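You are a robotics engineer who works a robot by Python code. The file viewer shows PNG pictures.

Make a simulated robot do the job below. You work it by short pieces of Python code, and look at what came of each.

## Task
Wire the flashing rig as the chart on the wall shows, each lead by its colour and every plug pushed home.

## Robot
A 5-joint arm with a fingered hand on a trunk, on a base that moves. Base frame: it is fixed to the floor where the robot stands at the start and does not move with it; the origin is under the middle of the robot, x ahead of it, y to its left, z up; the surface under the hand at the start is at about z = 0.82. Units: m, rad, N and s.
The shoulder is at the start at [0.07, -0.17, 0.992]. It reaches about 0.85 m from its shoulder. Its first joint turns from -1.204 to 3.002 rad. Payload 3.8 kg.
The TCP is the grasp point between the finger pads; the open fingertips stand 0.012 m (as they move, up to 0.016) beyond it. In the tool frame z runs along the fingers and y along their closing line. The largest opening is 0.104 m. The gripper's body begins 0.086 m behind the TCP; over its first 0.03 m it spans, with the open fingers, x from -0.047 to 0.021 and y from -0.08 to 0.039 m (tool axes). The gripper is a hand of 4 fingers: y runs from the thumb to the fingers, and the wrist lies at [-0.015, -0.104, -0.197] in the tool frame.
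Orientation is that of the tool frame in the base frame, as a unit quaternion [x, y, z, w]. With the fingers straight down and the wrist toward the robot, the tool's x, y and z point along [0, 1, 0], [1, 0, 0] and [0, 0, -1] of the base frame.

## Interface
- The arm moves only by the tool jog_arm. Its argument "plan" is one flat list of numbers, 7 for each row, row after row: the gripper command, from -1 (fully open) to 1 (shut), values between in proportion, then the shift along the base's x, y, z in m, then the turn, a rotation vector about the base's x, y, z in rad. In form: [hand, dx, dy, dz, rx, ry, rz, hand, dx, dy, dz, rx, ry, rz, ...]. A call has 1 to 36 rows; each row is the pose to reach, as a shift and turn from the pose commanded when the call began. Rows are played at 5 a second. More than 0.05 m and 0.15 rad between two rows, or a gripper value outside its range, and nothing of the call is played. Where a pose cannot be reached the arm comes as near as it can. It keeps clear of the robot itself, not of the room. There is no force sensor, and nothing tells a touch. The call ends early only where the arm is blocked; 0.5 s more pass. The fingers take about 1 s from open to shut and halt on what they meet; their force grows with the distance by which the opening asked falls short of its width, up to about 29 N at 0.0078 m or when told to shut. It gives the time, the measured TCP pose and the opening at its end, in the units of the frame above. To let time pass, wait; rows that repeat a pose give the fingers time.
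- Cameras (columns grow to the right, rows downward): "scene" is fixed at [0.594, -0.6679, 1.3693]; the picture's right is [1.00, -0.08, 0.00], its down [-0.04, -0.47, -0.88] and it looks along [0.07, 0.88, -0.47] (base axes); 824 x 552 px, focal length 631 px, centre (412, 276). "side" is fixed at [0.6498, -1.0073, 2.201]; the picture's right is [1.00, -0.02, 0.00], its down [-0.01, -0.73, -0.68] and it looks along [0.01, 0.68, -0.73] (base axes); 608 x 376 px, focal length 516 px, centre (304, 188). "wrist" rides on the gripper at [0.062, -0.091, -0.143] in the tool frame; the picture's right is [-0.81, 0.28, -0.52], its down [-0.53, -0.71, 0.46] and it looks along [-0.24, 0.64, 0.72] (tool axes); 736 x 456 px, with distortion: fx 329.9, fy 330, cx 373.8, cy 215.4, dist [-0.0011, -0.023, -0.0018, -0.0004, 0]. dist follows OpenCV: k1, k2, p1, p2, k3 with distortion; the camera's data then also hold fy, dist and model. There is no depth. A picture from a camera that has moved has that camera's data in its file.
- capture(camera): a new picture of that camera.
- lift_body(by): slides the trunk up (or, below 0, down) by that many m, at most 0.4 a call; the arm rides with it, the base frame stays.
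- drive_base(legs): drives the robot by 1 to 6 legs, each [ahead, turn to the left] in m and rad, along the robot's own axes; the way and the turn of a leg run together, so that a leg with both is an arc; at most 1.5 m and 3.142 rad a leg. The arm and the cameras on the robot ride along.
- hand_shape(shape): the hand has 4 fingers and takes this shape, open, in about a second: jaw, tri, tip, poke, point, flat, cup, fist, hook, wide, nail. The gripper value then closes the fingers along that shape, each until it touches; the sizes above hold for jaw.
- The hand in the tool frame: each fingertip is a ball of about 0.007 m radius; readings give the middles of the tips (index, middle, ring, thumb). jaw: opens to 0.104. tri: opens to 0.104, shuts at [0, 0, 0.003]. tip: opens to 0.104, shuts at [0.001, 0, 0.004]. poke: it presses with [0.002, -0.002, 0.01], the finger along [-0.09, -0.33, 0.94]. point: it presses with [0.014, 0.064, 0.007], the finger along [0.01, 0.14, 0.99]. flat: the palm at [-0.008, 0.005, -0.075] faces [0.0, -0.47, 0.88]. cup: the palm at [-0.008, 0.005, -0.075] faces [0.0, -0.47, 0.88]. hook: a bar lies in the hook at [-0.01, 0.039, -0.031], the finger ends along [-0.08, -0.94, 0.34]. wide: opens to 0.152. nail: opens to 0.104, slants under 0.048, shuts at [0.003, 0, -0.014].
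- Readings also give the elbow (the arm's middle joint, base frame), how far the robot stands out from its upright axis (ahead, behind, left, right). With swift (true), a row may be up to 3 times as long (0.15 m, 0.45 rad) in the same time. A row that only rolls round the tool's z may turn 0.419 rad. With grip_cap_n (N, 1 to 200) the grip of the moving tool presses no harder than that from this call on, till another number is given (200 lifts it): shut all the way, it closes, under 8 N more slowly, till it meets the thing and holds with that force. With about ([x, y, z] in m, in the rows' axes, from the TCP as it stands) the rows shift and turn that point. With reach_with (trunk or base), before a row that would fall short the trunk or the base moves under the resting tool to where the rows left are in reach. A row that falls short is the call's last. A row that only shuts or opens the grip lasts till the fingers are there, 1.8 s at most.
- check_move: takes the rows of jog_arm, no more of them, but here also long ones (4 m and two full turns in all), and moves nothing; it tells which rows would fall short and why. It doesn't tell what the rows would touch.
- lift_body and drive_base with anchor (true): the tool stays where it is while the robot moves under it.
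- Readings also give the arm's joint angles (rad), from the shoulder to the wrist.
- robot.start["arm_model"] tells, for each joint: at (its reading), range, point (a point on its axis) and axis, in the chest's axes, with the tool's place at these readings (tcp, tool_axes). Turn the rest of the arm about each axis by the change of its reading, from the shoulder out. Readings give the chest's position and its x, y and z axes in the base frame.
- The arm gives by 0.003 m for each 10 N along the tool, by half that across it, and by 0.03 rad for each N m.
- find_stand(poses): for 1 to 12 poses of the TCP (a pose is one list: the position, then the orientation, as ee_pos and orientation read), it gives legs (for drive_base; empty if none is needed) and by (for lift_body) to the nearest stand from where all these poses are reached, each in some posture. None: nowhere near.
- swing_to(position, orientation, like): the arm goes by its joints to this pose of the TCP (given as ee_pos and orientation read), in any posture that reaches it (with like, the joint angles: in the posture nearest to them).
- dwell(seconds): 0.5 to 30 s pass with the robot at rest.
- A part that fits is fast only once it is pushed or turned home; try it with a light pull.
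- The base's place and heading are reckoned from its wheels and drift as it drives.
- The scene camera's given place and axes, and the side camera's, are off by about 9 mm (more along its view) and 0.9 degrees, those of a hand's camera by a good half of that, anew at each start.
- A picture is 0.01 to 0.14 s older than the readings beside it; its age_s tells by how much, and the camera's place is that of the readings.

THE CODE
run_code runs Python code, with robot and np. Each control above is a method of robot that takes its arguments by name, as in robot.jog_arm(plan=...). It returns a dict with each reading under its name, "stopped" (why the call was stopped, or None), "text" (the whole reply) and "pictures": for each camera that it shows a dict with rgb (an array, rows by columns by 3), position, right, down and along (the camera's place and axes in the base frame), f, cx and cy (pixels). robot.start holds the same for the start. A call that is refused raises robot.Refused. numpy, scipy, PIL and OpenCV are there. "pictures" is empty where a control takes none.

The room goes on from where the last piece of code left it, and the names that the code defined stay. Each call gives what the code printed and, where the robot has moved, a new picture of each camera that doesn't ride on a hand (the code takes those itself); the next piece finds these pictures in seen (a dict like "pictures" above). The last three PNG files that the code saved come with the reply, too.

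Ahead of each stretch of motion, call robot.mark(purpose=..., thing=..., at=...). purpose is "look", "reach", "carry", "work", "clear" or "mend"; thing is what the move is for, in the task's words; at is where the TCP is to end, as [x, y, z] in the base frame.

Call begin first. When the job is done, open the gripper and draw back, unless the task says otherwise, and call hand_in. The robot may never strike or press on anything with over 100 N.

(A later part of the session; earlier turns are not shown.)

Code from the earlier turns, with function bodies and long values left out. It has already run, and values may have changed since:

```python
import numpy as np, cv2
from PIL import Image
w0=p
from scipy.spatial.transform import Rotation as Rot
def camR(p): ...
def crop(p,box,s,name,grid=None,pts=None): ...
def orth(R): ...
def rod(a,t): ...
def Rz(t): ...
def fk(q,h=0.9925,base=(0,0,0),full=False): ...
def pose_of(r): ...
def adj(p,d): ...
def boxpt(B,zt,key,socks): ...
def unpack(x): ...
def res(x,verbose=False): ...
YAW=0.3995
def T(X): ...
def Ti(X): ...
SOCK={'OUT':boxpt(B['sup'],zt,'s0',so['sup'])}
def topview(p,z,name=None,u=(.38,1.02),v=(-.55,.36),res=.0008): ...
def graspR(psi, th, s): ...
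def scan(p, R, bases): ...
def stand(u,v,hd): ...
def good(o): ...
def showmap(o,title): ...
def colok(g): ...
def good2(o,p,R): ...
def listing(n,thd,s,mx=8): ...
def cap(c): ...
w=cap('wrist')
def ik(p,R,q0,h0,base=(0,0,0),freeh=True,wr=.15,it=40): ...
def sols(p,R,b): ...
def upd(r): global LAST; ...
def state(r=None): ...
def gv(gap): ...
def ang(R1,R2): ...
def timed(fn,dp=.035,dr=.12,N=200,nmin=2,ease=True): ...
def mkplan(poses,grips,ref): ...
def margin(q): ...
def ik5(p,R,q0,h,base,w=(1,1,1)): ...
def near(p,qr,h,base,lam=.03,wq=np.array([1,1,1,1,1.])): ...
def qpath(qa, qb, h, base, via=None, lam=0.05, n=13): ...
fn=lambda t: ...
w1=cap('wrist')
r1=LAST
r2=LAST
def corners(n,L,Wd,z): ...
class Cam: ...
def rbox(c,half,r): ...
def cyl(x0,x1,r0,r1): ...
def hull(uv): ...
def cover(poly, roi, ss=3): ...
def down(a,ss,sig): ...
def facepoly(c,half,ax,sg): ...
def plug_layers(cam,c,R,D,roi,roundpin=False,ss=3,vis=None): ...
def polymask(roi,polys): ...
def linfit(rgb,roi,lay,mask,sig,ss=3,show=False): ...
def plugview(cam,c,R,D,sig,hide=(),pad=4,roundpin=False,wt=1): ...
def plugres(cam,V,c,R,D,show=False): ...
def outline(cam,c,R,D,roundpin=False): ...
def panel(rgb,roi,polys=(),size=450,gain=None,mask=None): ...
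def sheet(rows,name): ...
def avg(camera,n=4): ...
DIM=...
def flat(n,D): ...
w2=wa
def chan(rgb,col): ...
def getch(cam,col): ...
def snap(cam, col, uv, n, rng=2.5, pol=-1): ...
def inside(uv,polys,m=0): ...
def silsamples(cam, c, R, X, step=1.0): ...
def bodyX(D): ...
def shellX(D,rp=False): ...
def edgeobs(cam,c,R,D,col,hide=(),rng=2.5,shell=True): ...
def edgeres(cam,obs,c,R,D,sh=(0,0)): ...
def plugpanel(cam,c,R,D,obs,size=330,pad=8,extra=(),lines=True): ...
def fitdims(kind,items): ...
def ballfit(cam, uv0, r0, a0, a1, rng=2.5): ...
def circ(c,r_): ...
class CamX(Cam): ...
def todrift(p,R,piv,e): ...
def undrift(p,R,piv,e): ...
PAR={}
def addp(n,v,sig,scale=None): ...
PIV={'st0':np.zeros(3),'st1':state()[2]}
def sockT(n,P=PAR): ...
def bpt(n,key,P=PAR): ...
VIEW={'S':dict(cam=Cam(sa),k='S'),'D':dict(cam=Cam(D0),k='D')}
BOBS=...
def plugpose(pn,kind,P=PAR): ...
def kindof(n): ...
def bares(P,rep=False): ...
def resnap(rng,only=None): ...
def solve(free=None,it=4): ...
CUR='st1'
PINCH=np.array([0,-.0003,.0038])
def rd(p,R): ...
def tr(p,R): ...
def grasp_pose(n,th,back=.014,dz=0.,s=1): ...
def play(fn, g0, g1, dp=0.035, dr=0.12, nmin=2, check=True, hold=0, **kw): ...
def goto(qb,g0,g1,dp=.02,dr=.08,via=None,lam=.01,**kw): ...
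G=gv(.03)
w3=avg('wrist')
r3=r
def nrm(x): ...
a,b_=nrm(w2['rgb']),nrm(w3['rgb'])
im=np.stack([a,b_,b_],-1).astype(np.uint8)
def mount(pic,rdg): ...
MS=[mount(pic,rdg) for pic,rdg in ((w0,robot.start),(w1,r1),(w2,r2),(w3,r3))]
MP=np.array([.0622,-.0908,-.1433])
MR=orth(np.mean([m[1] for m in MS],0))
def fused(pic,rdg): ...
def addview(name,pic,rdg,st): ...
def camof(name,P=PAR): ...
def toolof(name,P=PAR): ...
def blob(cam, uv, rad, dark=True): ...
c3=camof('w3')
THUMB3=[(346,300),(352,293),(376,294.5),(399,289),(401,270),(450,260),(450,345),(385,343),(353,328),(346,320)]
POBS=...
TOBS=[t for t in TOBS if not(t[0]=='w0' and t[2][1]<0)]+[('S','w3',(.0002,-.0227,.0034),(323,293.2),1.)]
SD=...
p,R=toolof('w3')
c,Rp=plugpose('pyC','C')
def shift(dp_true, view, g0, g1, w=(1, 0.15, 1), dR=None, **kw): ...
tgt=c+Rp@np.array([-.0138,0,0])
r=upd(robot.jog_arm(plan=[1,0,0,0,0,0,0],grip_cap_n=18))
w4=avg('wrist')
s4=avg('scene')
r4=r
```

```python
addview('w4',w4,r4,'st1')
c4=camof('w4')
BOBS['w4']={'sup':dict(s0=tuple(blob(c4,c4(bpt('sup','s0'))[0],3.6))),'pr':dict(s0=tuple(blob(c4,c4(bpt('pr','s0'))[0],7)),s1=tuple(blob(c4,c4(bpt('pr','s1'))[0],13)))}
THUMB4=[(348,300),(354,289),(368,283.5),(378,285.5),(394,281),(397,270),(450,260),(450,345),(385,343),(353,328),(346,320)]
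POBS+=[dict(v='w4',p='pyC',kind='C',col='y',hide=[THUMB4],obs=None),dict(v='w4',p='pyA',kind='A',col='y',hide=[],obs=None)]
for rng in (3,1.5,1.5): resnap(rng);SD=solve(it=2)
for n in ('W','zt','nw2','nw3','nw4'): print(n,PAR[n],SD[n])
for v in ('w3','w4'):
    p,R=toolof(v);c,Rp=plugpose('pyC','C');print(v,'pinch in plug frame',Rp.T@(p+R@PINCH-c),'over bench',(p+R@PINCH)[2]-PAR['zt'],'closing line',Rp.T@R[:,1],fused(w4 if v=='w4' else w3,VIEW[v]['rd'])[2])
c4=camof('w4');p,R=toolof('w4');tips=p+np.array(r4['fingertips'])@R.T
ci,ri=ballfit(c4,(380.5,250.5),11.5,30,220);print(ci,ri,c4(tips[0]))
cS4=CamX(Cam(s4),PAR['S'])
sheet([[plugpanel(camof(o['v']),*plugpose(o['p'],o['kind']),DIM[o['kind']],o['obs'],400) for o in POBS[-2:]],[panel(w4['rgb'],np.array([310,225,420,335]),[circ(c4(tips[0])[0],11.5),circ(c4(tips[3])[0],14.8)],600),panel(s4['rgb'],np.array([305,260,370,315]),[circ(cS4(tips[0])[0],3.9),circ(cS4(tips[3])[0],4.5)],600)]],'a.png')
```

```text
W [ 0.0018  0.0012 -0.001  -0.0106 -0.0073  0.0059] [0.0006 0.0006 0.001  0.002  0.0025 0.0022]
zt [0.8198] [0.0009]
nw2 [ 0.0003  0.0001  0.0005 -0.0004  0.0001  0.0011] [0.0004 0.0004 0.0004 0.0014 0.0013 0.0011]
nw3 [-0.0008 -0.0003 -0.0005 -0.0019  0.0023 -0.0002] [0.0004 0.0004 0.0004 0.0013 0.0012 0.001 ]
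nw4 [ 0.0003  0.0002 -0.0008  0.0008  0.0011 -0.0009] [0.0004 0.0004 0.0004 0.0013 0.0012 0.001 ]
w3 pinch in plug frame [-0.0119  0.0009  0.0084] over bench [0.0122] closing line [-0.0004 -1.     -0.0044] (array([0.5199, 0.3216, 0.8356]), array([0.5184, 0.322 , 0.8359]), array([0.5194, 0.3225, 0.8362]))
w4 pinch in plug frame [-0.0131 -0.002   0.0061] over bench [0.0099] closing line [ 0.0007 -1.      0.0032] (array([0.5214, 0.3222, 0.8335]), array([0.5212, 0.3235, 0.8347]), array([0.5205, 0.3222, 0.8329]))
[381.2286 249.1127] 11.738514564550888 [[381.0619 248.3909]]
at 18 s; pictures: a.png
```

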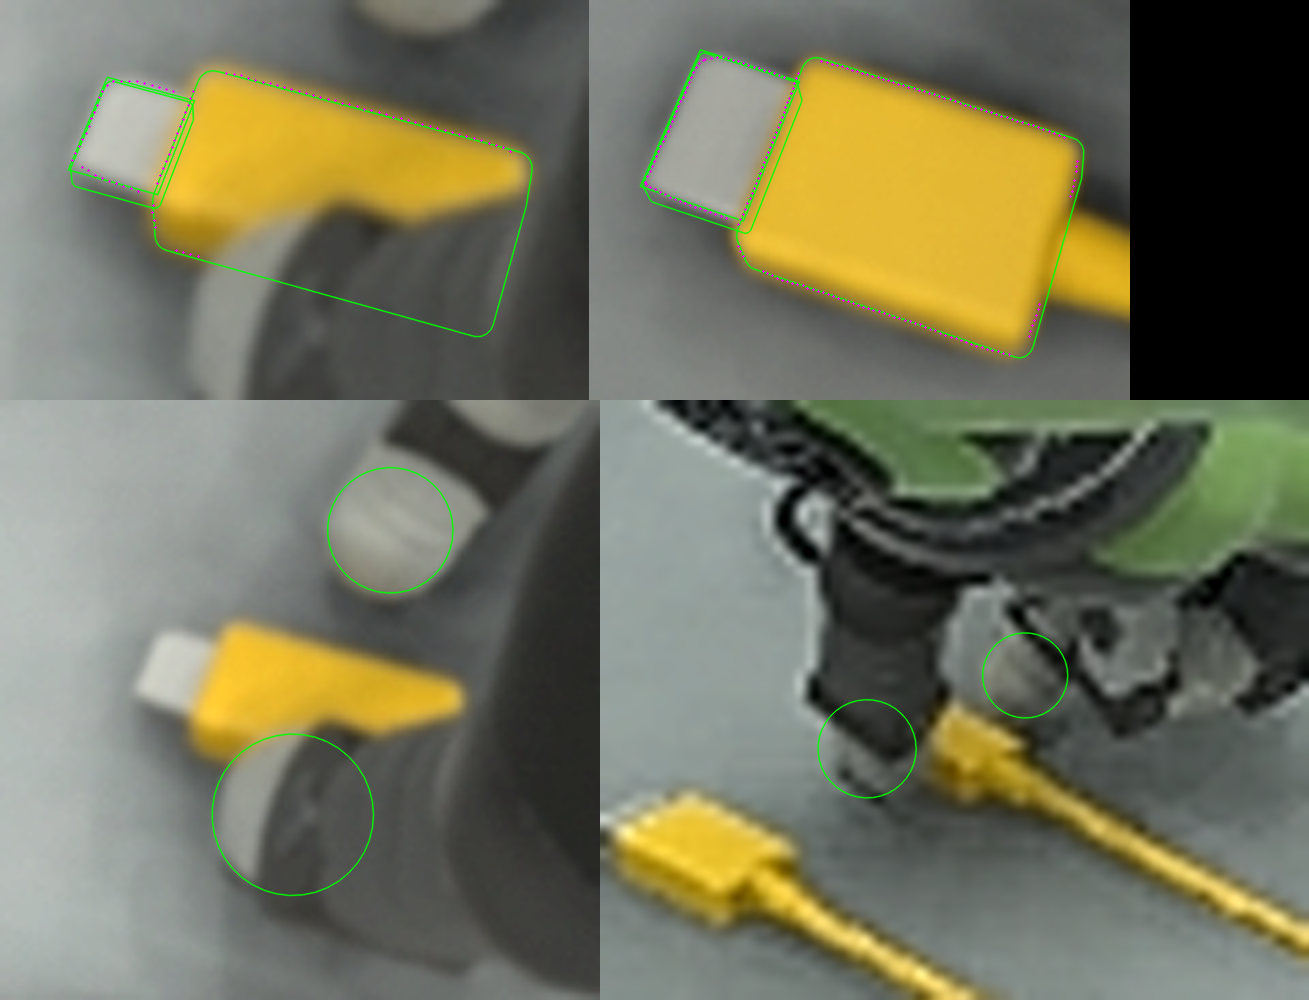

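```python
def toolcam(pic):
    c=Cam(pic);c.o=MP.copy();c.R=MR.copy();return CamX(c,PAR['W'])
def unp(cam,uv):
    n=cv2.undistortPoints(np.array([[uv]],float),cam.K,cam.d)[0,0];v=cam.R@np.array([n[0],n[1],1]);return v/np.linalg.norm(v)
def onplane(cam,uv,n,dd):
    v=unp(cam,uv);n=np.array(n,float);return cam.o+v*(dd-n@cam.o)/(n@v)
def gam(pic,g=.55):
    x=pic['rgb'].astype(float);return (np.clip(x/np.percentile(x[200:340,330:430],99),0,1)**g*255).astype(np.uint8)
a=crop(gam(w4),(335,190,435,345),6,None,10);b_=crop(gam(w3),(335,190,435,345),6,None,10)
sheet([[a,b_]],'a.png')
crop(gam(w,.5),(305,320,405,420),8,'b.png',10)
x=s4['rgb'].astype(float);crop((np.clip(x/200,0,1)**.7*255).astype(np.uint8),(310,268,360,305),24,'c.png',5);
tc=toolcam(w4)
for uv in ((365,301),(360.5,310.5),(344,361)): print(onplane(tc,uv,(1,0,0),.0087))
```

```text
[ 0.0087 -0.0284 -0.0202]
[ 0.0087 -0.0326 -0.0187]
[ 0.0087 -0.0545 -0.0191]
at 18 s; pictures: a.png, b.png, c.png
```

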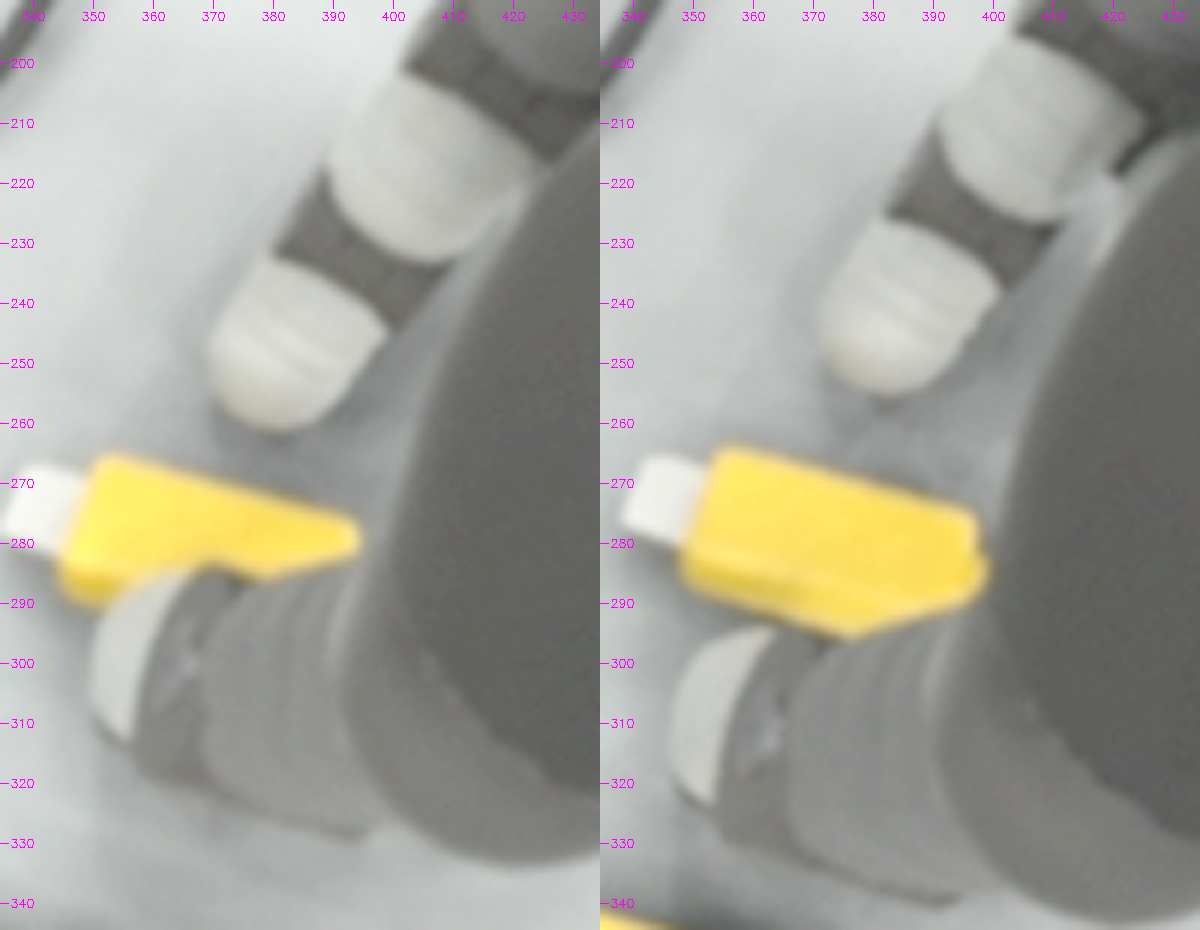

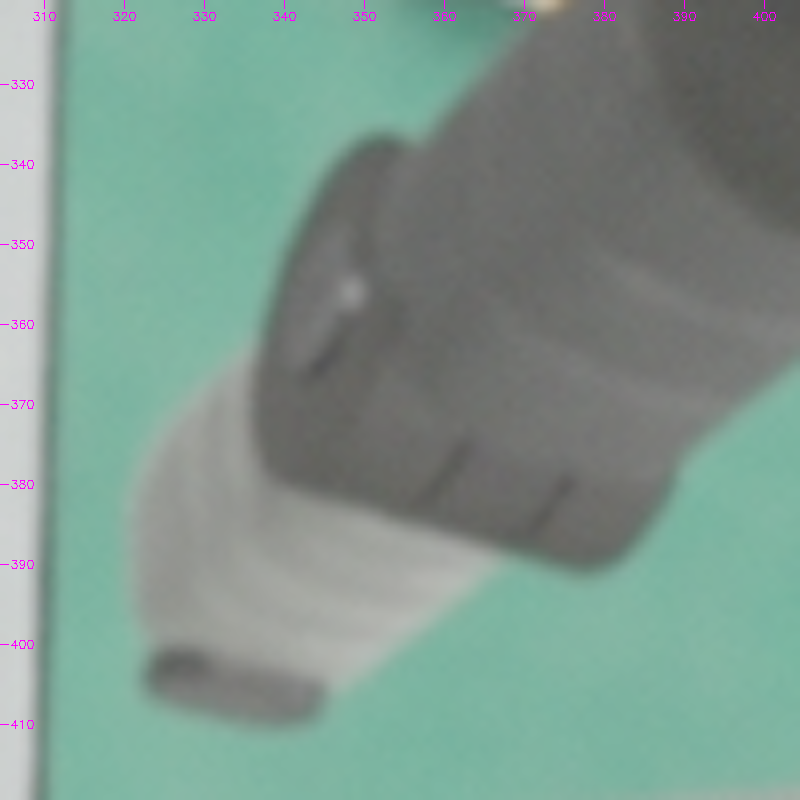

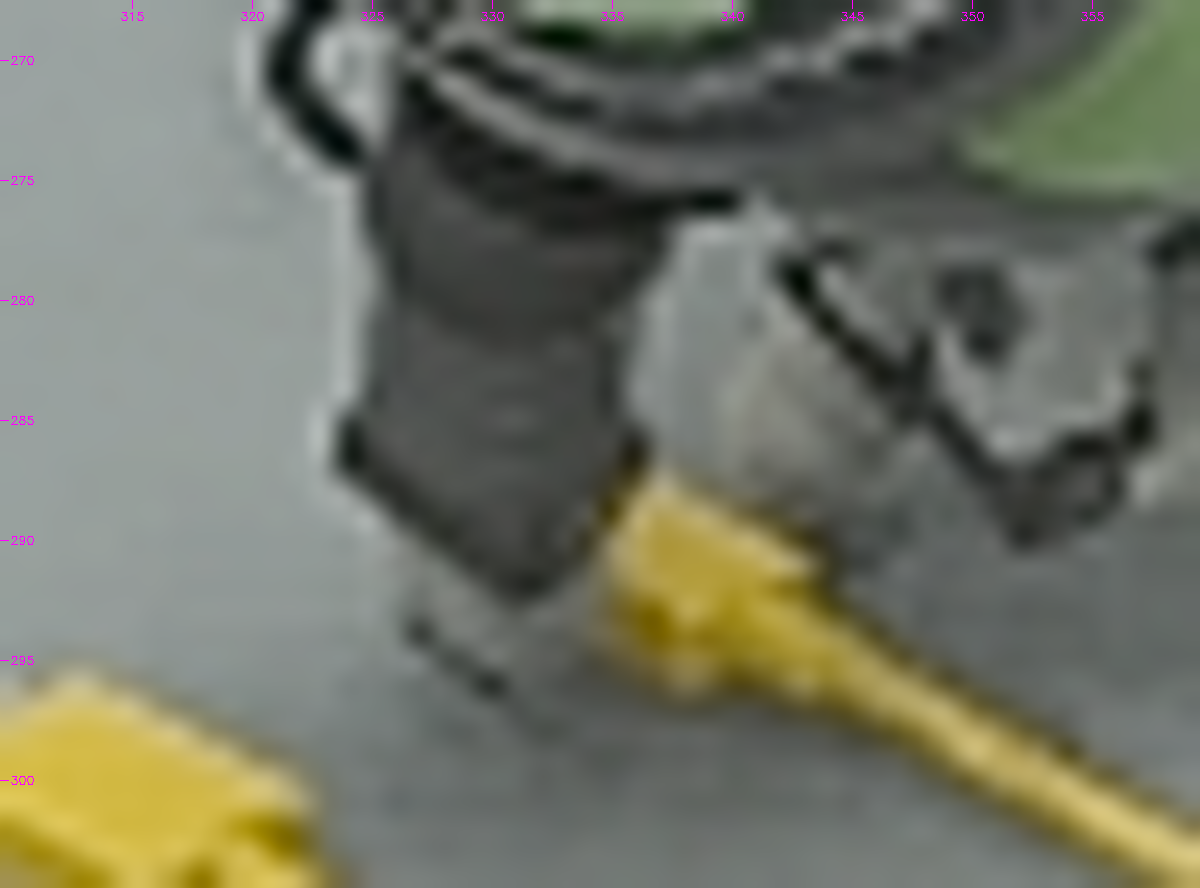

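```python
robot.mark(purpose='mend',thing='yellow lead, small plug',at=[.521,.323,.833])
# commanded pose lies about 2 mm to the index side: centre it on the way
sd=-Rp[:,1]*-0.0008
plan=[]
for k in (.3,.6,.85,1,1): plan+=[1,*map(float,sd*k+[0,0,.0025*k]),0,0,0]
r=upd(robot.jog_arm(plan=plan,grip_cap_n=14));print(r['text'])
w5=avg('wrist');s5=avg('scene');r5=r
sheet([[panel(w5['rgb'],np.array([310,225,420,335]),[],700),panel(s5['rgb'],np.array([305,260,370,315]),[],700)]],'a.png')
```

```text
t: 19.5
ee_pos: [0.5182, 0.3231, 0.8344]
orientation: [0.364, 0.894, 0.097, -0.242]
finger_gap: 0.0021
shape: tip
fingertips: [[0.0051, 0.0051, 0.0037], [-0.0087, -0.0016, -0.0567], [-0.0254, -0.0051, -0.0641], [0.0015, -0.0054, 0.0008]]
joint angles: [-0.752, 1.189, 0.0, 2.136, 0.0, -0.6, 1.99]
elbow: [0.6124, -0.0617, 1.138]
joints allow a turn about the tool's z of: [0.0, 0.0]
trunk travel left (down, up): [-0.703, 0.237]
robot x, y, heading: [0.1327, -0.0011, 1.435]
stands out: [0.398, 0.272, 0.309, 0.562]
chest position: [0.1315, -0.0017, 1.25]
chest axes: [[0.1387, 0.9903, 0.0009], [-0.9903, 0.1387, 0.0], [-0.0002, -0.0009, 1.0]]
at 20 s; pictures: scene, side, a.png
```

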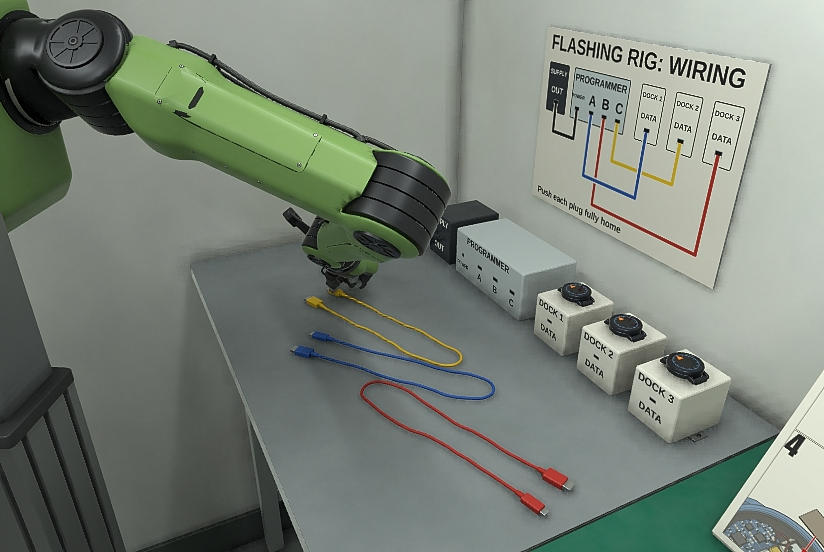

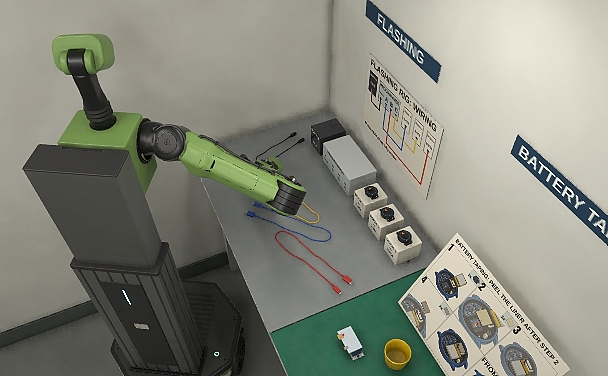

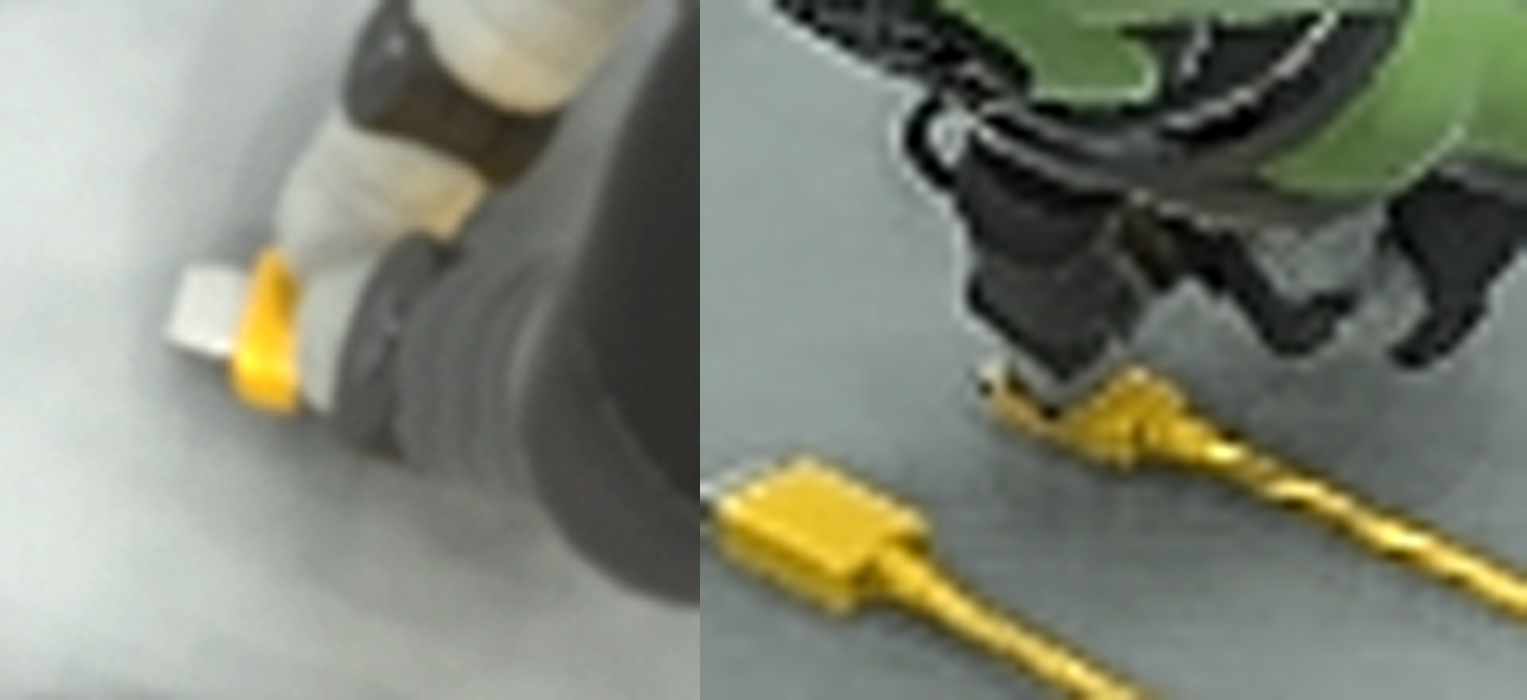

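```python
q,h,b=state()
for thd in (0,10,20,30):
    pg,Rg=grasp_pose('yC',np.radians(thd));print(thd,[(round(x[0],3),np.round(x[1],2),round(x[2],2)) for x in sols(pg,Rg,b)])
    for n in ('d2','C'):
        p_,R_=rd(Rz(PAR['yaw'][0])@(sockT(n)-[.02,0,0]),graspR(PAR['yaw'][0],np.radians(thd),1));print('   ',n,[(round(x[0],3),np.round(x[1],2),round(x[2],2)) for x in sols(p_,R_,b)])
# all insertion stands for the upright pinch
GR=np.array([(u,v,hd) for u in (.04,.08,.12,.16,.2,.24,.28) for v in np.arange(-.4,.01,.05) for hd in np.radians(np.arange(-10,121,2.5))]);BS=np.array([stand(*g) for g in GR])
k=np.array([colok(g) for g in GR]);GR=GR[k];BS=BS[k]
for n in ('OUT','POWER','A','B','C','d1','d2','d3'):
    p_=SOCK[n]-Ti([.02,0,0.008]);R_=graspR(YAW,0,1);o=good2(scan(p_,R_,BS),p_,R_);o=o[np.argsort(-o[:,7])];print(n,len(o))
    for x in o[:4]: print('   ',GR[int(x[0])]*[1,1,57.3],np.round(x[1:8],2))
    for x in [x for x in o if abs(GR[int(x[0])][0]-.12)<.01 and abs(GR[int(x[0])][1]+.05)<.01]: print('  here',GR[int(x[0])]*[1,1,57.3],np.round(x[1:8],2))
```

```text
0 [(np.float64(1.313), array([-0.34,  0.54,  2.06, -1.26,  0.94]), np.float64(0.45))]
    d2 []
    C []
10 [(np.float64(1.212), array([-1.09,  2.07,  2.32, -1.03,  2.7 ]), np.float64(0.07)), (np.float64(1.445), array([-0.31,  0.41,  1.56, -0.66,  0.94]), np.float64(0.81))]
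    d2 []
    C [(np.float64(1.447), array([ 0.38,  0.65,  0.5 , -1.29,  2.29]), np.float64(0.47))]
20 [(np.float64(1.209), array([-0.86,  1.58,  2.29, -0.86,  2.28]), np.float64(0.22))]
    d2 []
    C [(np.float64(1.426), array([ 0.15,  0.67,  0.89, -1.4 ,  2.5 ]), np.float64(0.5))]
30 [(np.float64(1.249), array([-0.75,  1.18,  2.13, -0.59,  1.97]), np.float64(0.39))]
    d2 [(np.float64(1.478), array([-0.04,  0.75,  0.42, -0.71,  2.69]), np.float64(0.31))]
    C [(np.float64(1.37), array([-0.04,  0.75,  1.26, -1.55,  2.68]), np.float64(0.32))]
OUT 20
    [ 0.24  -0.    67.505] [ 1.45  0.44  0.45  0.65 -1.65  2.43  0.36]
    [ 0.2   -0.    67.505] [ 1.41  0.51  0.52  0.63 -1.69  2.35  0.32]
    [ 0.24   -0.05   70.0052] [ 1.42  0.51  0.46  0.65 -1.73  2.45  0.28]
    [ 0.24   -0.1    75.0055] [ 1.4   0.6   0.49  0.55 -1.74  2.46  0.27]
  here [ 0.12   -0.05   75.0055] [ 1.27  0.76  0.76  0.52 -1.84  2.19  0.16]
POWER 35
    [ 0.2    -0.     62.5046] [ 1.45  0.42  0.52  0.61 -1.55  2.31  0.46]
    [ 0.16   -0.     62.5046] [ 1.41  0.52  0.58  0.54 -1.57  2.23  0.44]
    [ 0.2    -0.05   65.0048] [ 1.43  0.48  0.51  0.6  -1.62  2.34  0.39]
    [ 0.24   -0.05   65.0048] [ 1.46  0.38  0.45  0.7  -1.63  2.41  0.38]
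  here [ 0.12  -0.05  67.505] [ 1.33  0.65  0.69  0.54 -1.71  2.17  0.3 ]
  here [ 0.12   -0.05   65.0048] [ 1.3   0.63  0.68  0.69 -1.84  2.15  0.17]
A 58
    [ 0.16   -0.     60.0044] [ 1.43  0.46  0.59  0.54 -1.49  2.19  0.51]
    [ 0.2    -0.05   62.5046] [ 1.46  0.43  0.52  0.54 -1.49  2.31  0.51]
    [ 0.2    -0.1    65.0048] [ 1.44  0.48  0.51  0.54 -1.56  2.34  0.44]
    [ 0.2    -0.     57.5042] [ 1.45  0.34  0.52  0.74 -1.57  2.26  0.44]
  here [ 0.12   -0.05   62.5046] [ 1.35  0.58  0.67  0.6  -1.67  2.14  0.34]
  here [ 0.12   -0.05   60.0044] [ 1.32  0.57  0.66  0.75 -1.8   2.12  0.21]
B 74
    [ 0.2    -0.     55.0041] [ 1.47  0.32  0.53  0.66 -1.46  2.23  0.55]
    [ 0.16   -0.     55.0041] [ 1.43  0.41  0.59  0.62 -1.49  2.15  0.52]
    [ 0.16   -0.05   60.0044] [ 1.43  0.46  0.59  0.55 -1.49  2.19  0.51]
    [ 0.2    -0.1    62.5046] [ 1.46  0.43  0.52  0.54 -1.49  2.31  0.51]
  here [ 0.12   -0.05   57.5042] [ 1.35  0.53  0.65  0.7  -1.69  2.09  0.32]
  here [ 0.12   -0.05   55.0041] [ 1.3   0.52  0.66  0.91 -1.88  2.06  0.13]
C 94
    [ 0.2    -0.05   55.0041] [ 1.47  0.32  0.53  0.66 -1.46  2.23  0.55]
    [ 0.16   -0.     52.5039] [ 1.44  0.4   0.6   0.58 -1.41  2.11  0.54]
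    [ 0.2    -0.     50.0037] [ 1.46  0.27  0.54  0.77 -1.48  2.17  0.53]
    [ 0.16   -0.05   55.0041] [ 1.43  0.41  0.59  0.62 -1.49  2.15  0.52]
  here [ 0.12   -0.05   57.5042] [ 1.39  0.52  0.67  0.52 -1.49  2.07  0.48]
  here [ 0.12   -0.05   55.0041] [ 1.38  0.52  0.65  0.57 -1.54  2.07  0.47]
  here [ 0.12   -0.05   52.5039] [ 1.34  0.49  0.66  0.8  -1.72  2.04  0.29]
  here [ 0.12   -0.05   50.0037] [ 1.28  0.49  0.67  1.02 -1.92  1.99  0.09]
d1 130
    [ 0.2    -0.     45.0033] [ 1.47  0.26  0.59  0.67 -1.32  2.06  0.63]
    [ 0.2    -0.05   47.5035] [ 1.47  0.26  0.56  0.7  -1.38  2.12  0.62]
    [ 0.16   -0.05   47.5035] [ 1.43  0.37  0.61  0.65 -1.42  2.05  0.58]
    [ 0.2    -0.     42.5031] [ 1.45  0.24  0.59  0.81 -1.42  2.05  0.58]
  here [ 0.12   -0.05   50.0037] [ 1.39  0.48  0.69  0.55 -1.42  1.97  0.51]
  here [ 0.12   -0.05   47.5035] [ 1.37  0.46  0.68  0.68 -1.52  1.95  0.48]
  here [ 0.12   -0.05   45.0033] [ 1.34  0.46  0.68  0.83 -1.65  1.93  0.36]
  here [ 0.12   -0.05   42.5031] [ 1.28  0.47  0.7   1.04 -1.84  1.88  0.16]
d2 186
    [ 0.24   -0.     35.0026] [ 1.47  0.17  0.6   0.78 -1.27  1.97  0.73]
    [ 0.2    -0.     35.0026] [ 1.43  0.28  0.64  0.76 -1.33  1.89  0.68]
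    [ 0.24   -0.05   37.5028] [ 1.47  0.14  0.57  0.87 -1.37  2.04  0.64]
    [ 0.28   -0.     32.5024] [ 1.47  0.04  0.58  1.02 -1.37  2.01  0.64]
  here [ 0.12   -0.05   40.0029] [ 1.35  0.49  0.73  0.66 -1.45  1.81  0.55]
  here [ 0.12   -0.05   42.5031] [ 1.37  0.5   0.74  0.53 -1.35  1.82  0.5 ]
  here [ 0.12   -0.05   37.5028] [ 1.31  0.48  0.73  0.85 -1.61  1.78  0.4 ]
  here [ 0.12   -0.05   35.0026] [ 1.24  0.52  0.76  1.06 -1.82  1.71  0.19]
d3 231
    [ 0.28   -0.     25.0018] [ 1.46  0.16  0.63  0.8  -1.19  1.83  0.77]
    [ 0.24   -0.     25.0018] [ 1.42  0.27  0.66  0.79 -1.26  1.75  0.75]
    [ 0.24   -0.1    35.0026] [ 1.47  0.17  0.61  0.77 -1.26  1.96  0.74]
    [ 0.24   -0.05   30.0022] [ 1.45  0.21  0.63  0.77 -1.24  1.86  0.73]
  here [ 0.12   -0.05   32.5024] [ 1.29  0.57  0.8   0.67 -1.45  1.62  0.56]
  here [ 0.12   -0.05   35.0026] [ 1.32  0.59  0.8   0.5  -1.32  1.64  0.46]
  here [ 0.12   -0.05   30.0022] [ 1.23  0.59  0.81  0.88 -1.65  1.56  0.36]
at 20 s; pictures: none, as the robot has not moved
```

```python
robot.mark(purpose='mend',thing='yellow lead, small plug',at=[.519,.323,.895])
r=upd(robot.jog_arm(plan=[.85,0,0,.002,0,0,0, .7,0,0,.004,0,0,0]))
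r=upd(robot.lift_body(by=.06))
r=upd(robot.hand_shape(shape='nail'));print(r['text'])
w6=avg('wrist');s6=avg('scene');r6=r
Image.fromarray(w6['rgb']).resize((1472,912),Image.BICUBIC).save('a.png')
crop(s6,(280,220,400,320),10,'b.png',10);
```

```text
t: 22.6
ee_pos: [0.5202, 0.3221, 0.8938]
orientation: [0.365, 0.894, 0.096, -0.24]
finger_gap: 0.0978
shape: nail
fingertips: [[0.0, 0.0578, 0.003], [-0.009, -0.0023, -0.0468], [-0.0255, -0.0063, -0.0562], [-0.0003, -0.0575, 0.0022]]
joint angles: [-0.754, 1.187, 0.0, 2.131, 0.0, -0.6, 1.986]
elbow: [0.6095, -0.0651, 1.1988]
trunk travel left (down, up): [-0.763, 0.177]
robot x, y, heading: [0.1328, -0.001, 1.435]
stands out: [0.432, 0.272, 0.309, 0.562]
chest position: [0.132, -0.0004, 1.3113]
chest axes: [[0.1385, 0.9904, 0.0001], [-0.9904, 0.1385, 0.0002], [0.0002, -0.0001, 1.0]]
at 23 s; pictures: scene, side, a.png, b.png
```

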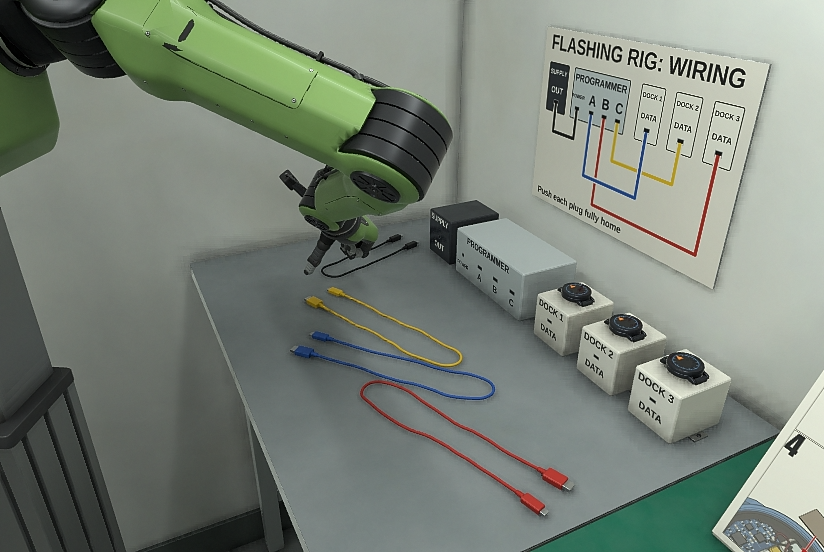

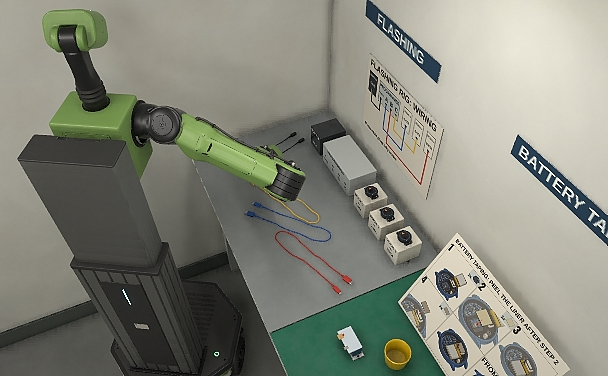

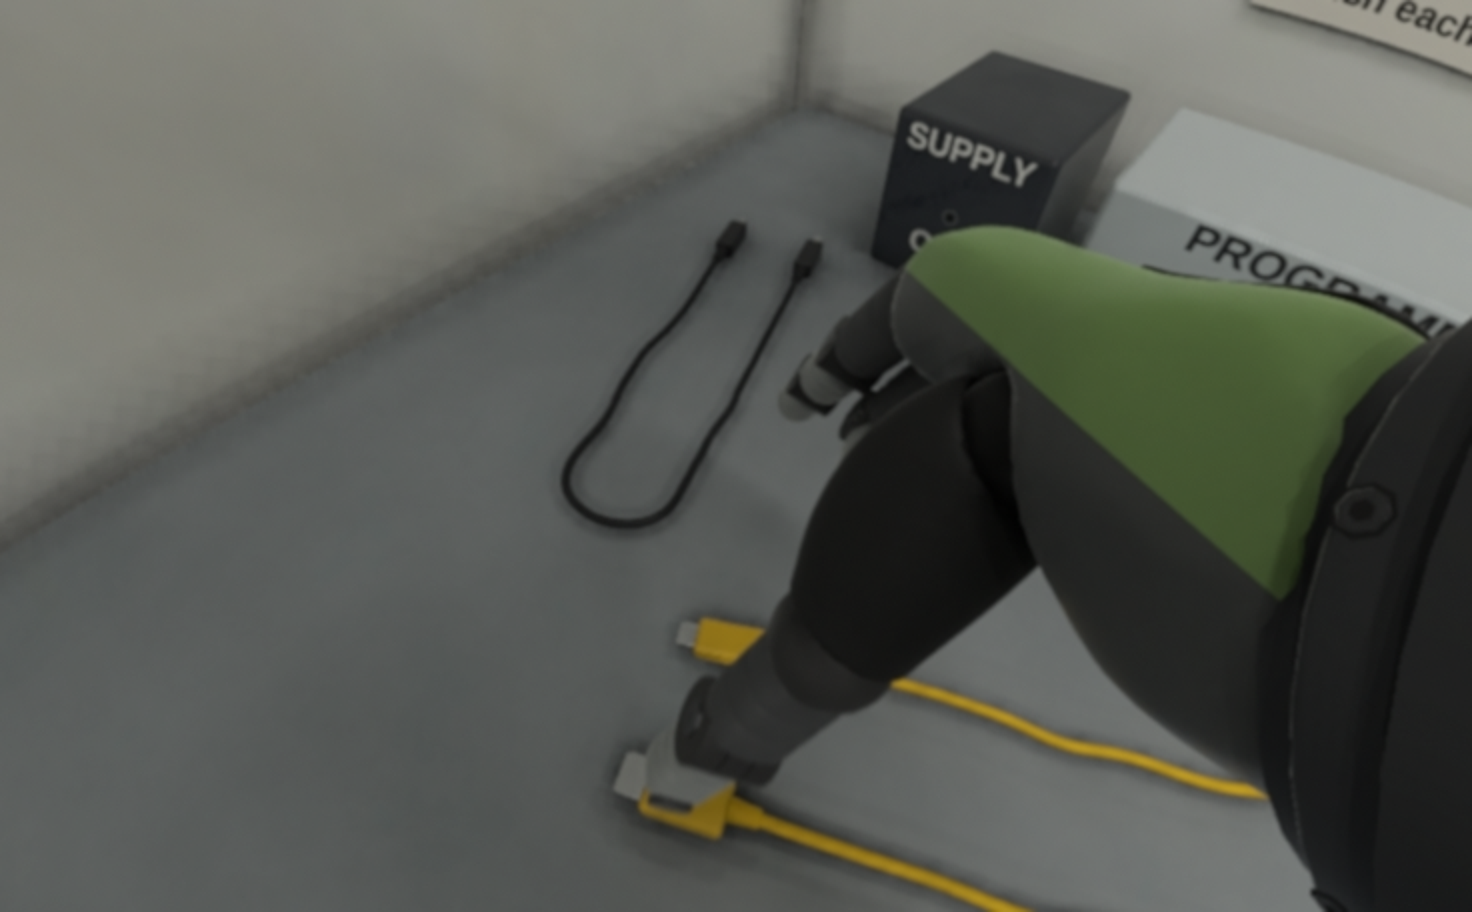

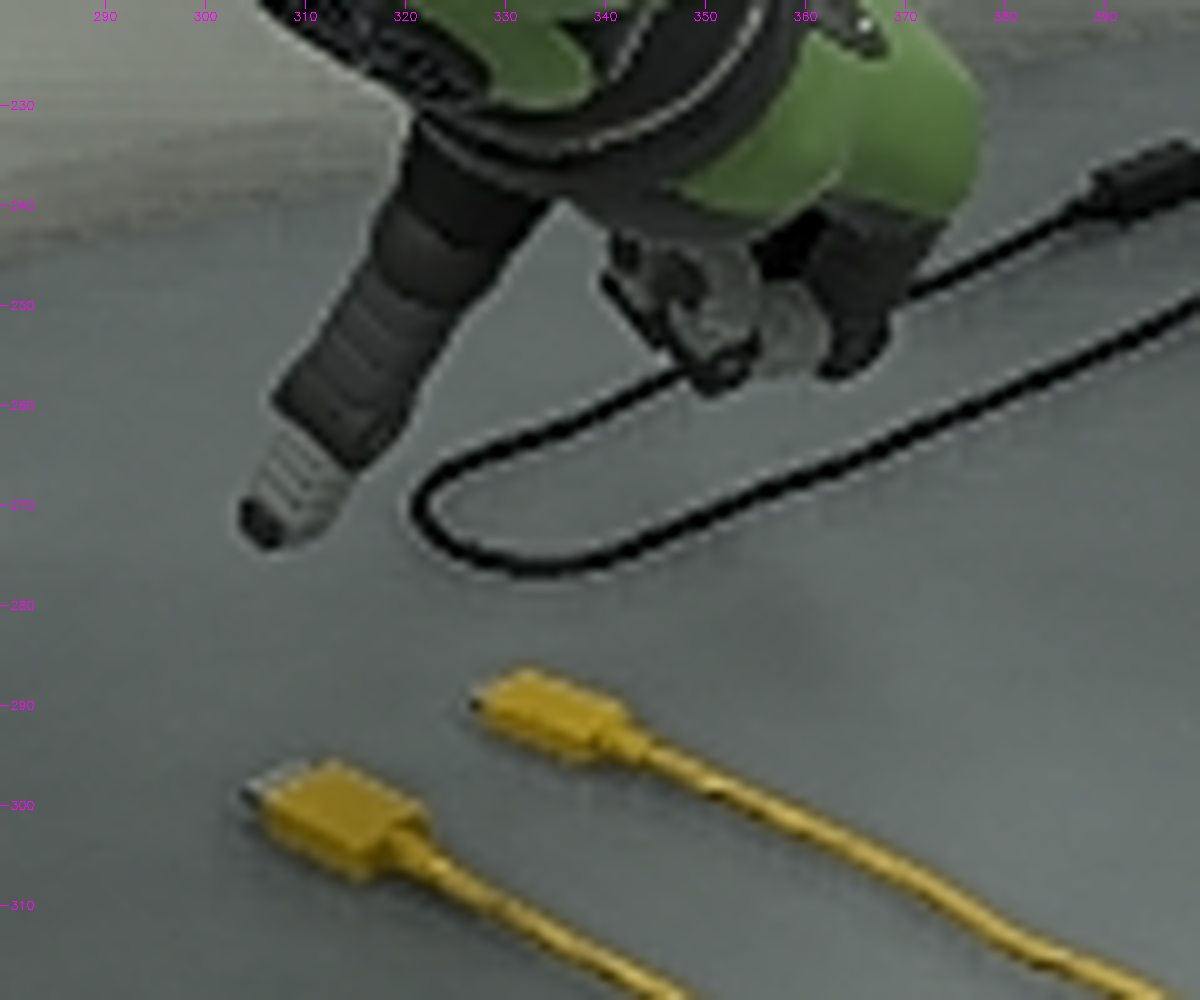

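```python
addview('w6',w6,r6,'st1')
addp('pyC2',PAR['pyC'],[.01,.01,.2])
c6=camof('w6')
BOBS['w6']={'sup':dict(s0=tuple(blob(c6,c6(bpt('sup','s0'))[0],3.2)),FTL=(450.5,53),BTL=(496.5,25),BTR=(566,46),FBL=(435,128))}
VIEW['S6']=dict(cam=Cam(s6),k='S')
POBS+=[dict(v='w6',p='pyC2',kind='C',col='y',hide=[[(384,312),(362,335),(400,350),(420,300)]],obs=None),dict(v='S6',p='pyC2',kind='C',col='y',hide=[],obs=None)]
def resnap(rng,only=None):
    for o in POBS:
        if only and o['v'] not in only: continue
        cam=camof(o['v']);o['obs']=edgeobs(cam,*plugpose(o['p'],o['kind']),DIM[o['kind']],o['col'],o['hide'],rng,shell=o['v'][0]!='S' and o['v'] not in ('w0','w1'))
for rng in (4,2,1.5): resnap(rng,['w6','S6']);solve(['pyC2','nw6'],3)
print(PAR['pyC2']-PAR['pyC'],PAR['nw6'])
q,h,b=state()
c,Rp=plugpose('pyC2','C');Rg=graspR(np.arctan2(Rp[1,0],Rp[0,0]),0,1)
X=c-Rp[:,0]*.0135-Rg@np.array([.002,0,0]);X[2]=PAR['zt'][0]+.024
pg,Rg=rd(X,Rg)
print(sols(pg-[0,0,.024],Rg,b),sols(pg,Rg,b))
qn,e,eo=ik5(pg,Rg,[-.34,.54,2.06,-1.26,.94],h,b,(1,.3,1));print(qn,e,eo)
print(ik5(pg-[0,0,.024],Rg,qn,h,b,(1,.3,1)))
sheet([[plugpanel(camof(o['v']),*plugpose(o['p'],o['kind']),DIM[o['kind']],o['obs'],400) for o in POBS[-2:]]],'a.png')
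```

```text
[-0.0007  0.0011  0.0898] [ 0.0006 -0.0001  0.0003  0.0001 -0.0004 -0.0002]
[] []
[-0.3266  0.5525  2.1045 -1.3046  0.8365] 3.25321705445636e-07 [-0.4487 -4.0005  0.2334]
(array([-0.3411,  0.5313,  2.0308, -1.2011,  0.8439]), np.float64(1.7167382253534602e-07), array([-0.2611, -2.1895,  0.1331]))
at 23 s; pictures: a.png
```

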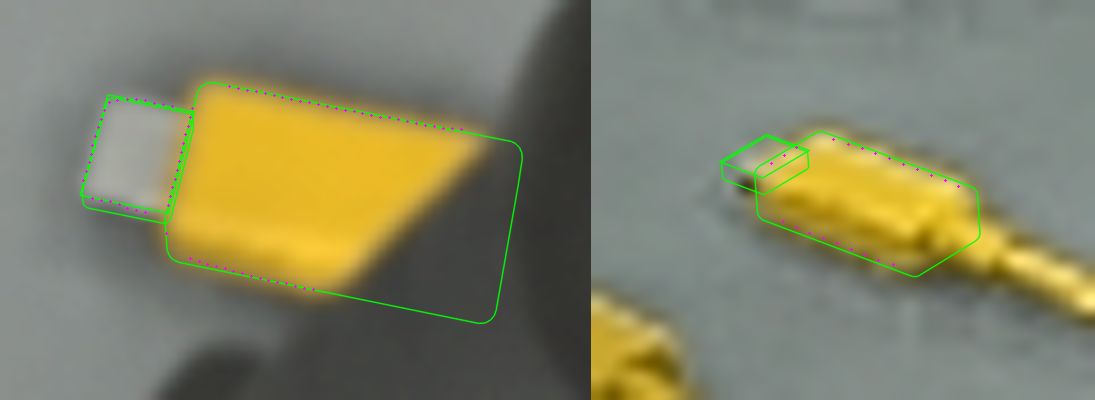

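```python
robot.mark(purpose='reach',thing='yellow lead, small plug',at=[float(v) for v in pg-[0,0,.024]])
GN=gv(.0235)
r=upd(robot.jog_arm(plan=[GN,0,0,0,0,0,0]));print(r['text'])
w7=avg('wrist');s7=avg('scene');r7=r
crop(gam(w7),(330,170,460,330),6,'a.png',10)
x=s7['rgb'].astype(float);crop((np.clip(x/200,0,1)**.7*255).astype(np.uint8),(305,230,375,280),18,'b.png',5);
tc=toolcam(w7);print(tc(np.array(r['fingertips'])))
```

```text
t: 25.0
ee_pos: [0.5203, 0.3221, 0.8938]
orientation: [0.365, 0.894, 0.096, -0.24]
finger_gap: 0.023
shape: nail
fingertips: [[0.0028, 0.0156, -0.0148], [-0.009, -0.0033, -0.0483], [-0.0255, -0.0063, -0.0562], [0.0026, -0.0199, -0.0156]]
joint angles: [-0.754, 1.187, 0.0, 2.131, 0.0, -0.6, 1.986]
elbow: [0.6095, -0.0651, 1.1988]
joints allow a turn about the tool's z of: [0.0, 0.0]
trunk travel left (down, up): [-0.763, 0.177]
robot x, y, heading: [0.1328, -0.001, 1.435]
stands out: [0.416, 0.272, 0.309, 0.562]
chest position: [0.1321, -0.0003, 1.3113]
chest axes: [[0.1385, 0.9904, 0.0], [-0.9904, 0.1385, 0.0003], [0.0003, 0.0, 1.0]]
[[393.0453 236.2622]
 [446.9137 252.0038]
 [487.9728 270.051 ]
 [376.1968 293.5647]]
at 25 s; pictures: scene, side, a.png, b.png
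```

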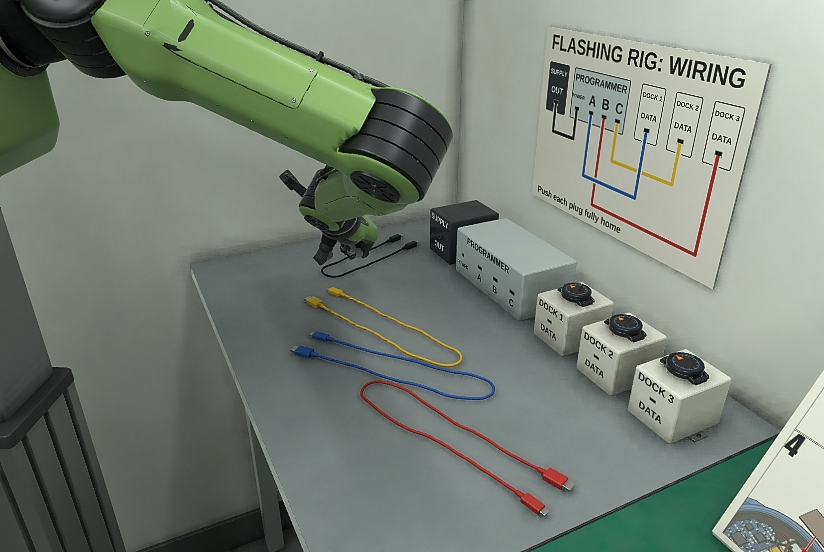

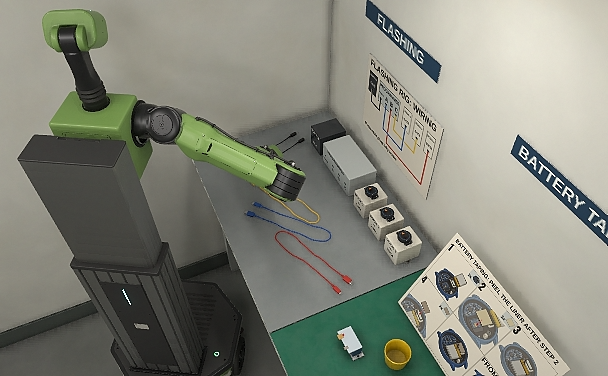

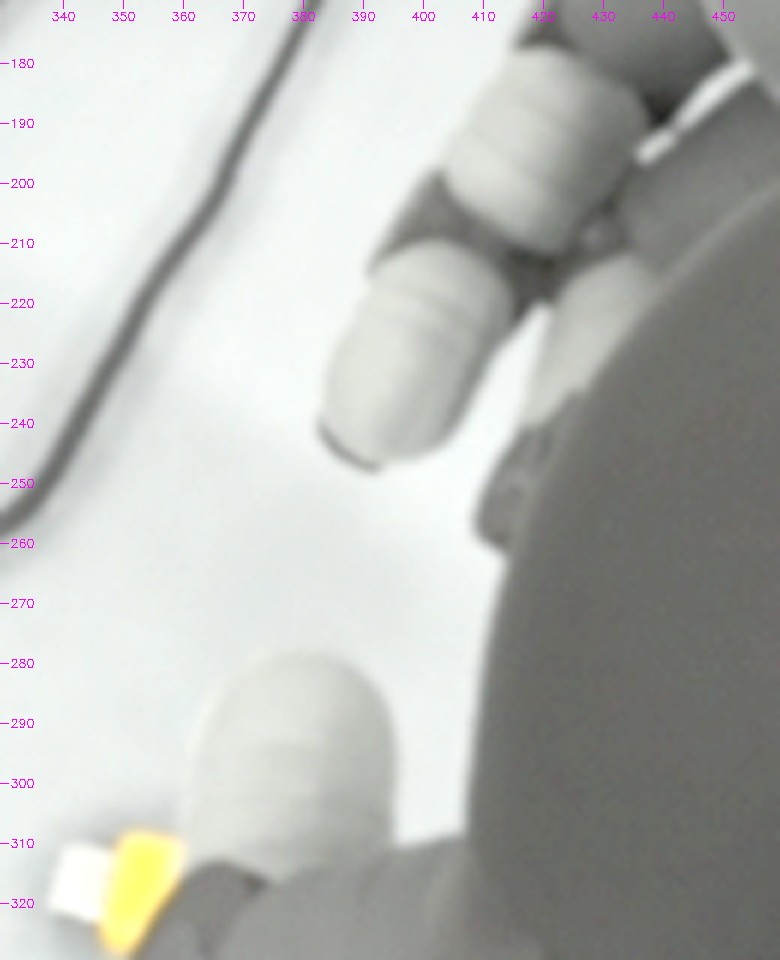

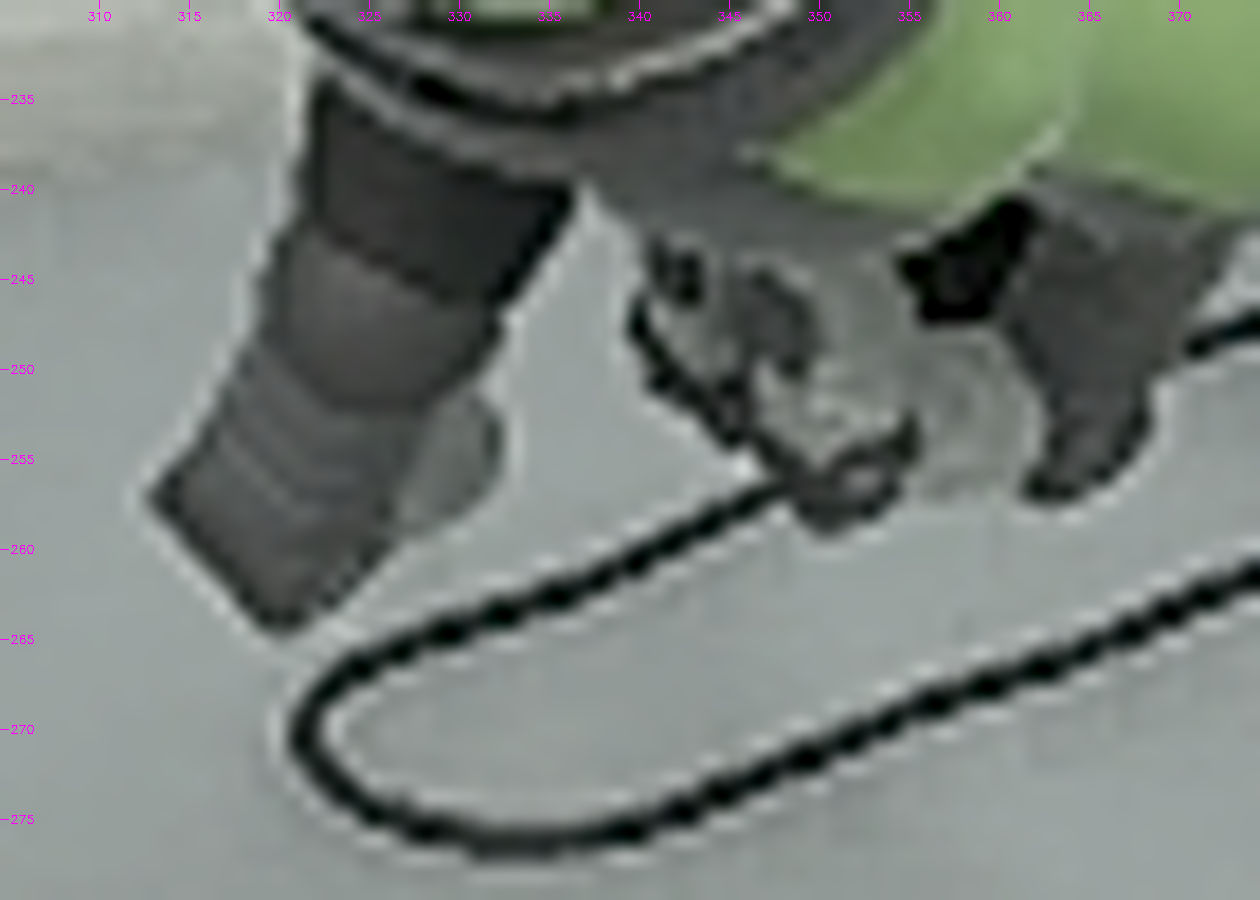

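```python
NP=np.array([.0027,-.0021,-.0152])   # middle between the tip balls in the nail pinch
def nail_pose(pn,kind,th=0.,back=.0135,hgt=.0095):
    c,Rp=plugpose(pn,kind);R=graspR(np.arctan2(Rp[1,0],Rp[0,0]),th,1);X=c-Rp[:,0]*back;X[2]=PAR['zt'][0]+hgt
    return rd(X-R@NP,R)
def nail_q(pn,kind,q0,h,b,th=0.,hgt=.0095,back=.0135,wy=.15):
    # tilt about the closing line is left free; keep the pinch point in place
    for _ in range(3):
        p,R=nail_pose(pn,kind,th,back,hgt);p0_,R0_=nail_pose(pn,kind,0 if _==0 else th,back,hgt)
        qn,e,eo=ik5(p,R,q0,h,b,(1,wy,1));th+=np.radians(eo[1]);q0=qn
    return qn,np.degrees(th),eo
q,h,b=state()
qn,thd,eo=nail_q('pyC2','C',[-.34,.54,2.06,-1.26,.94],h,b,hgt=.0135);print(qn,thd,eo)
pe=fk(qn,h,b)[0]
r=goto(qn,GN,GN,dp=.02,dr=.11,via=[pe+[0,0,.07],pe+[0,0,.04]]);print(r['text'])
w8=avg('wrist');s8=avg('scene');r8=r
addview('w8',w8,r8,'st1');c8=camof('w8')
Image.fromarray(w8['rgb']).resize((1472,912),Image.BICUBIC).save('a.png')
c,Rp=plugpose('pyC2','C')
sheet([[panel(w8['rgb'],np.array([320,205,440,325]),outline(c8,c,Rp,DIM['C']),700),panel(s8['rgb'],np.array([305,255,370,315]),[],700)]],'b.png')
```

```text
[-0.332   0.529   2.0201 -1.2071  0.8302] -2.8507576623411963 [-0.0005 -0.017   0.0003]
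8 rows; stopped None err mm (bench axes) [-1.9366  0.3986 -0.3501] deg 0.13 gap 0.0244 h 1.3113
t: 27.0
ee_pos: [0.5209, 0.3233, 0.8179]
orientation: [0.337, 0.941, -0.008, 0.023]
finger_gap: 0.0244
shape: nail
fingertips: [[0.0018, 0.0185, -0.0147], [-0.0093, -0.0037, -0.0463], [-0.025, -0.0076, -0.0544], [0.0022, -0.0196, -0.0147]]
joint angles: [-0.332, 0.527, 0.0, 2.021, 0.0, -1.206, 0.833]
elbow: [0.4688, -0.0431, 1.0252]
joints allow a turn about the tool's z of: [0.0, 0.0]
trunk travel left (down, up): [-0.763, 0.177]
robot x, y, heading: [0.1328, -0.001, 1.435]
stands out: [0.434, 0.272, 0.309, 0.411]
chest position: [0.132, -0.0002, 1.3113]
chest axes: [[0.1385, 0.9904, 0.0], [-0.9904, 0.1385, 0.0001], [0.0001, 0.0, 1.0]]
at 27 s; pictures: scene, side, a.png, b.png
```

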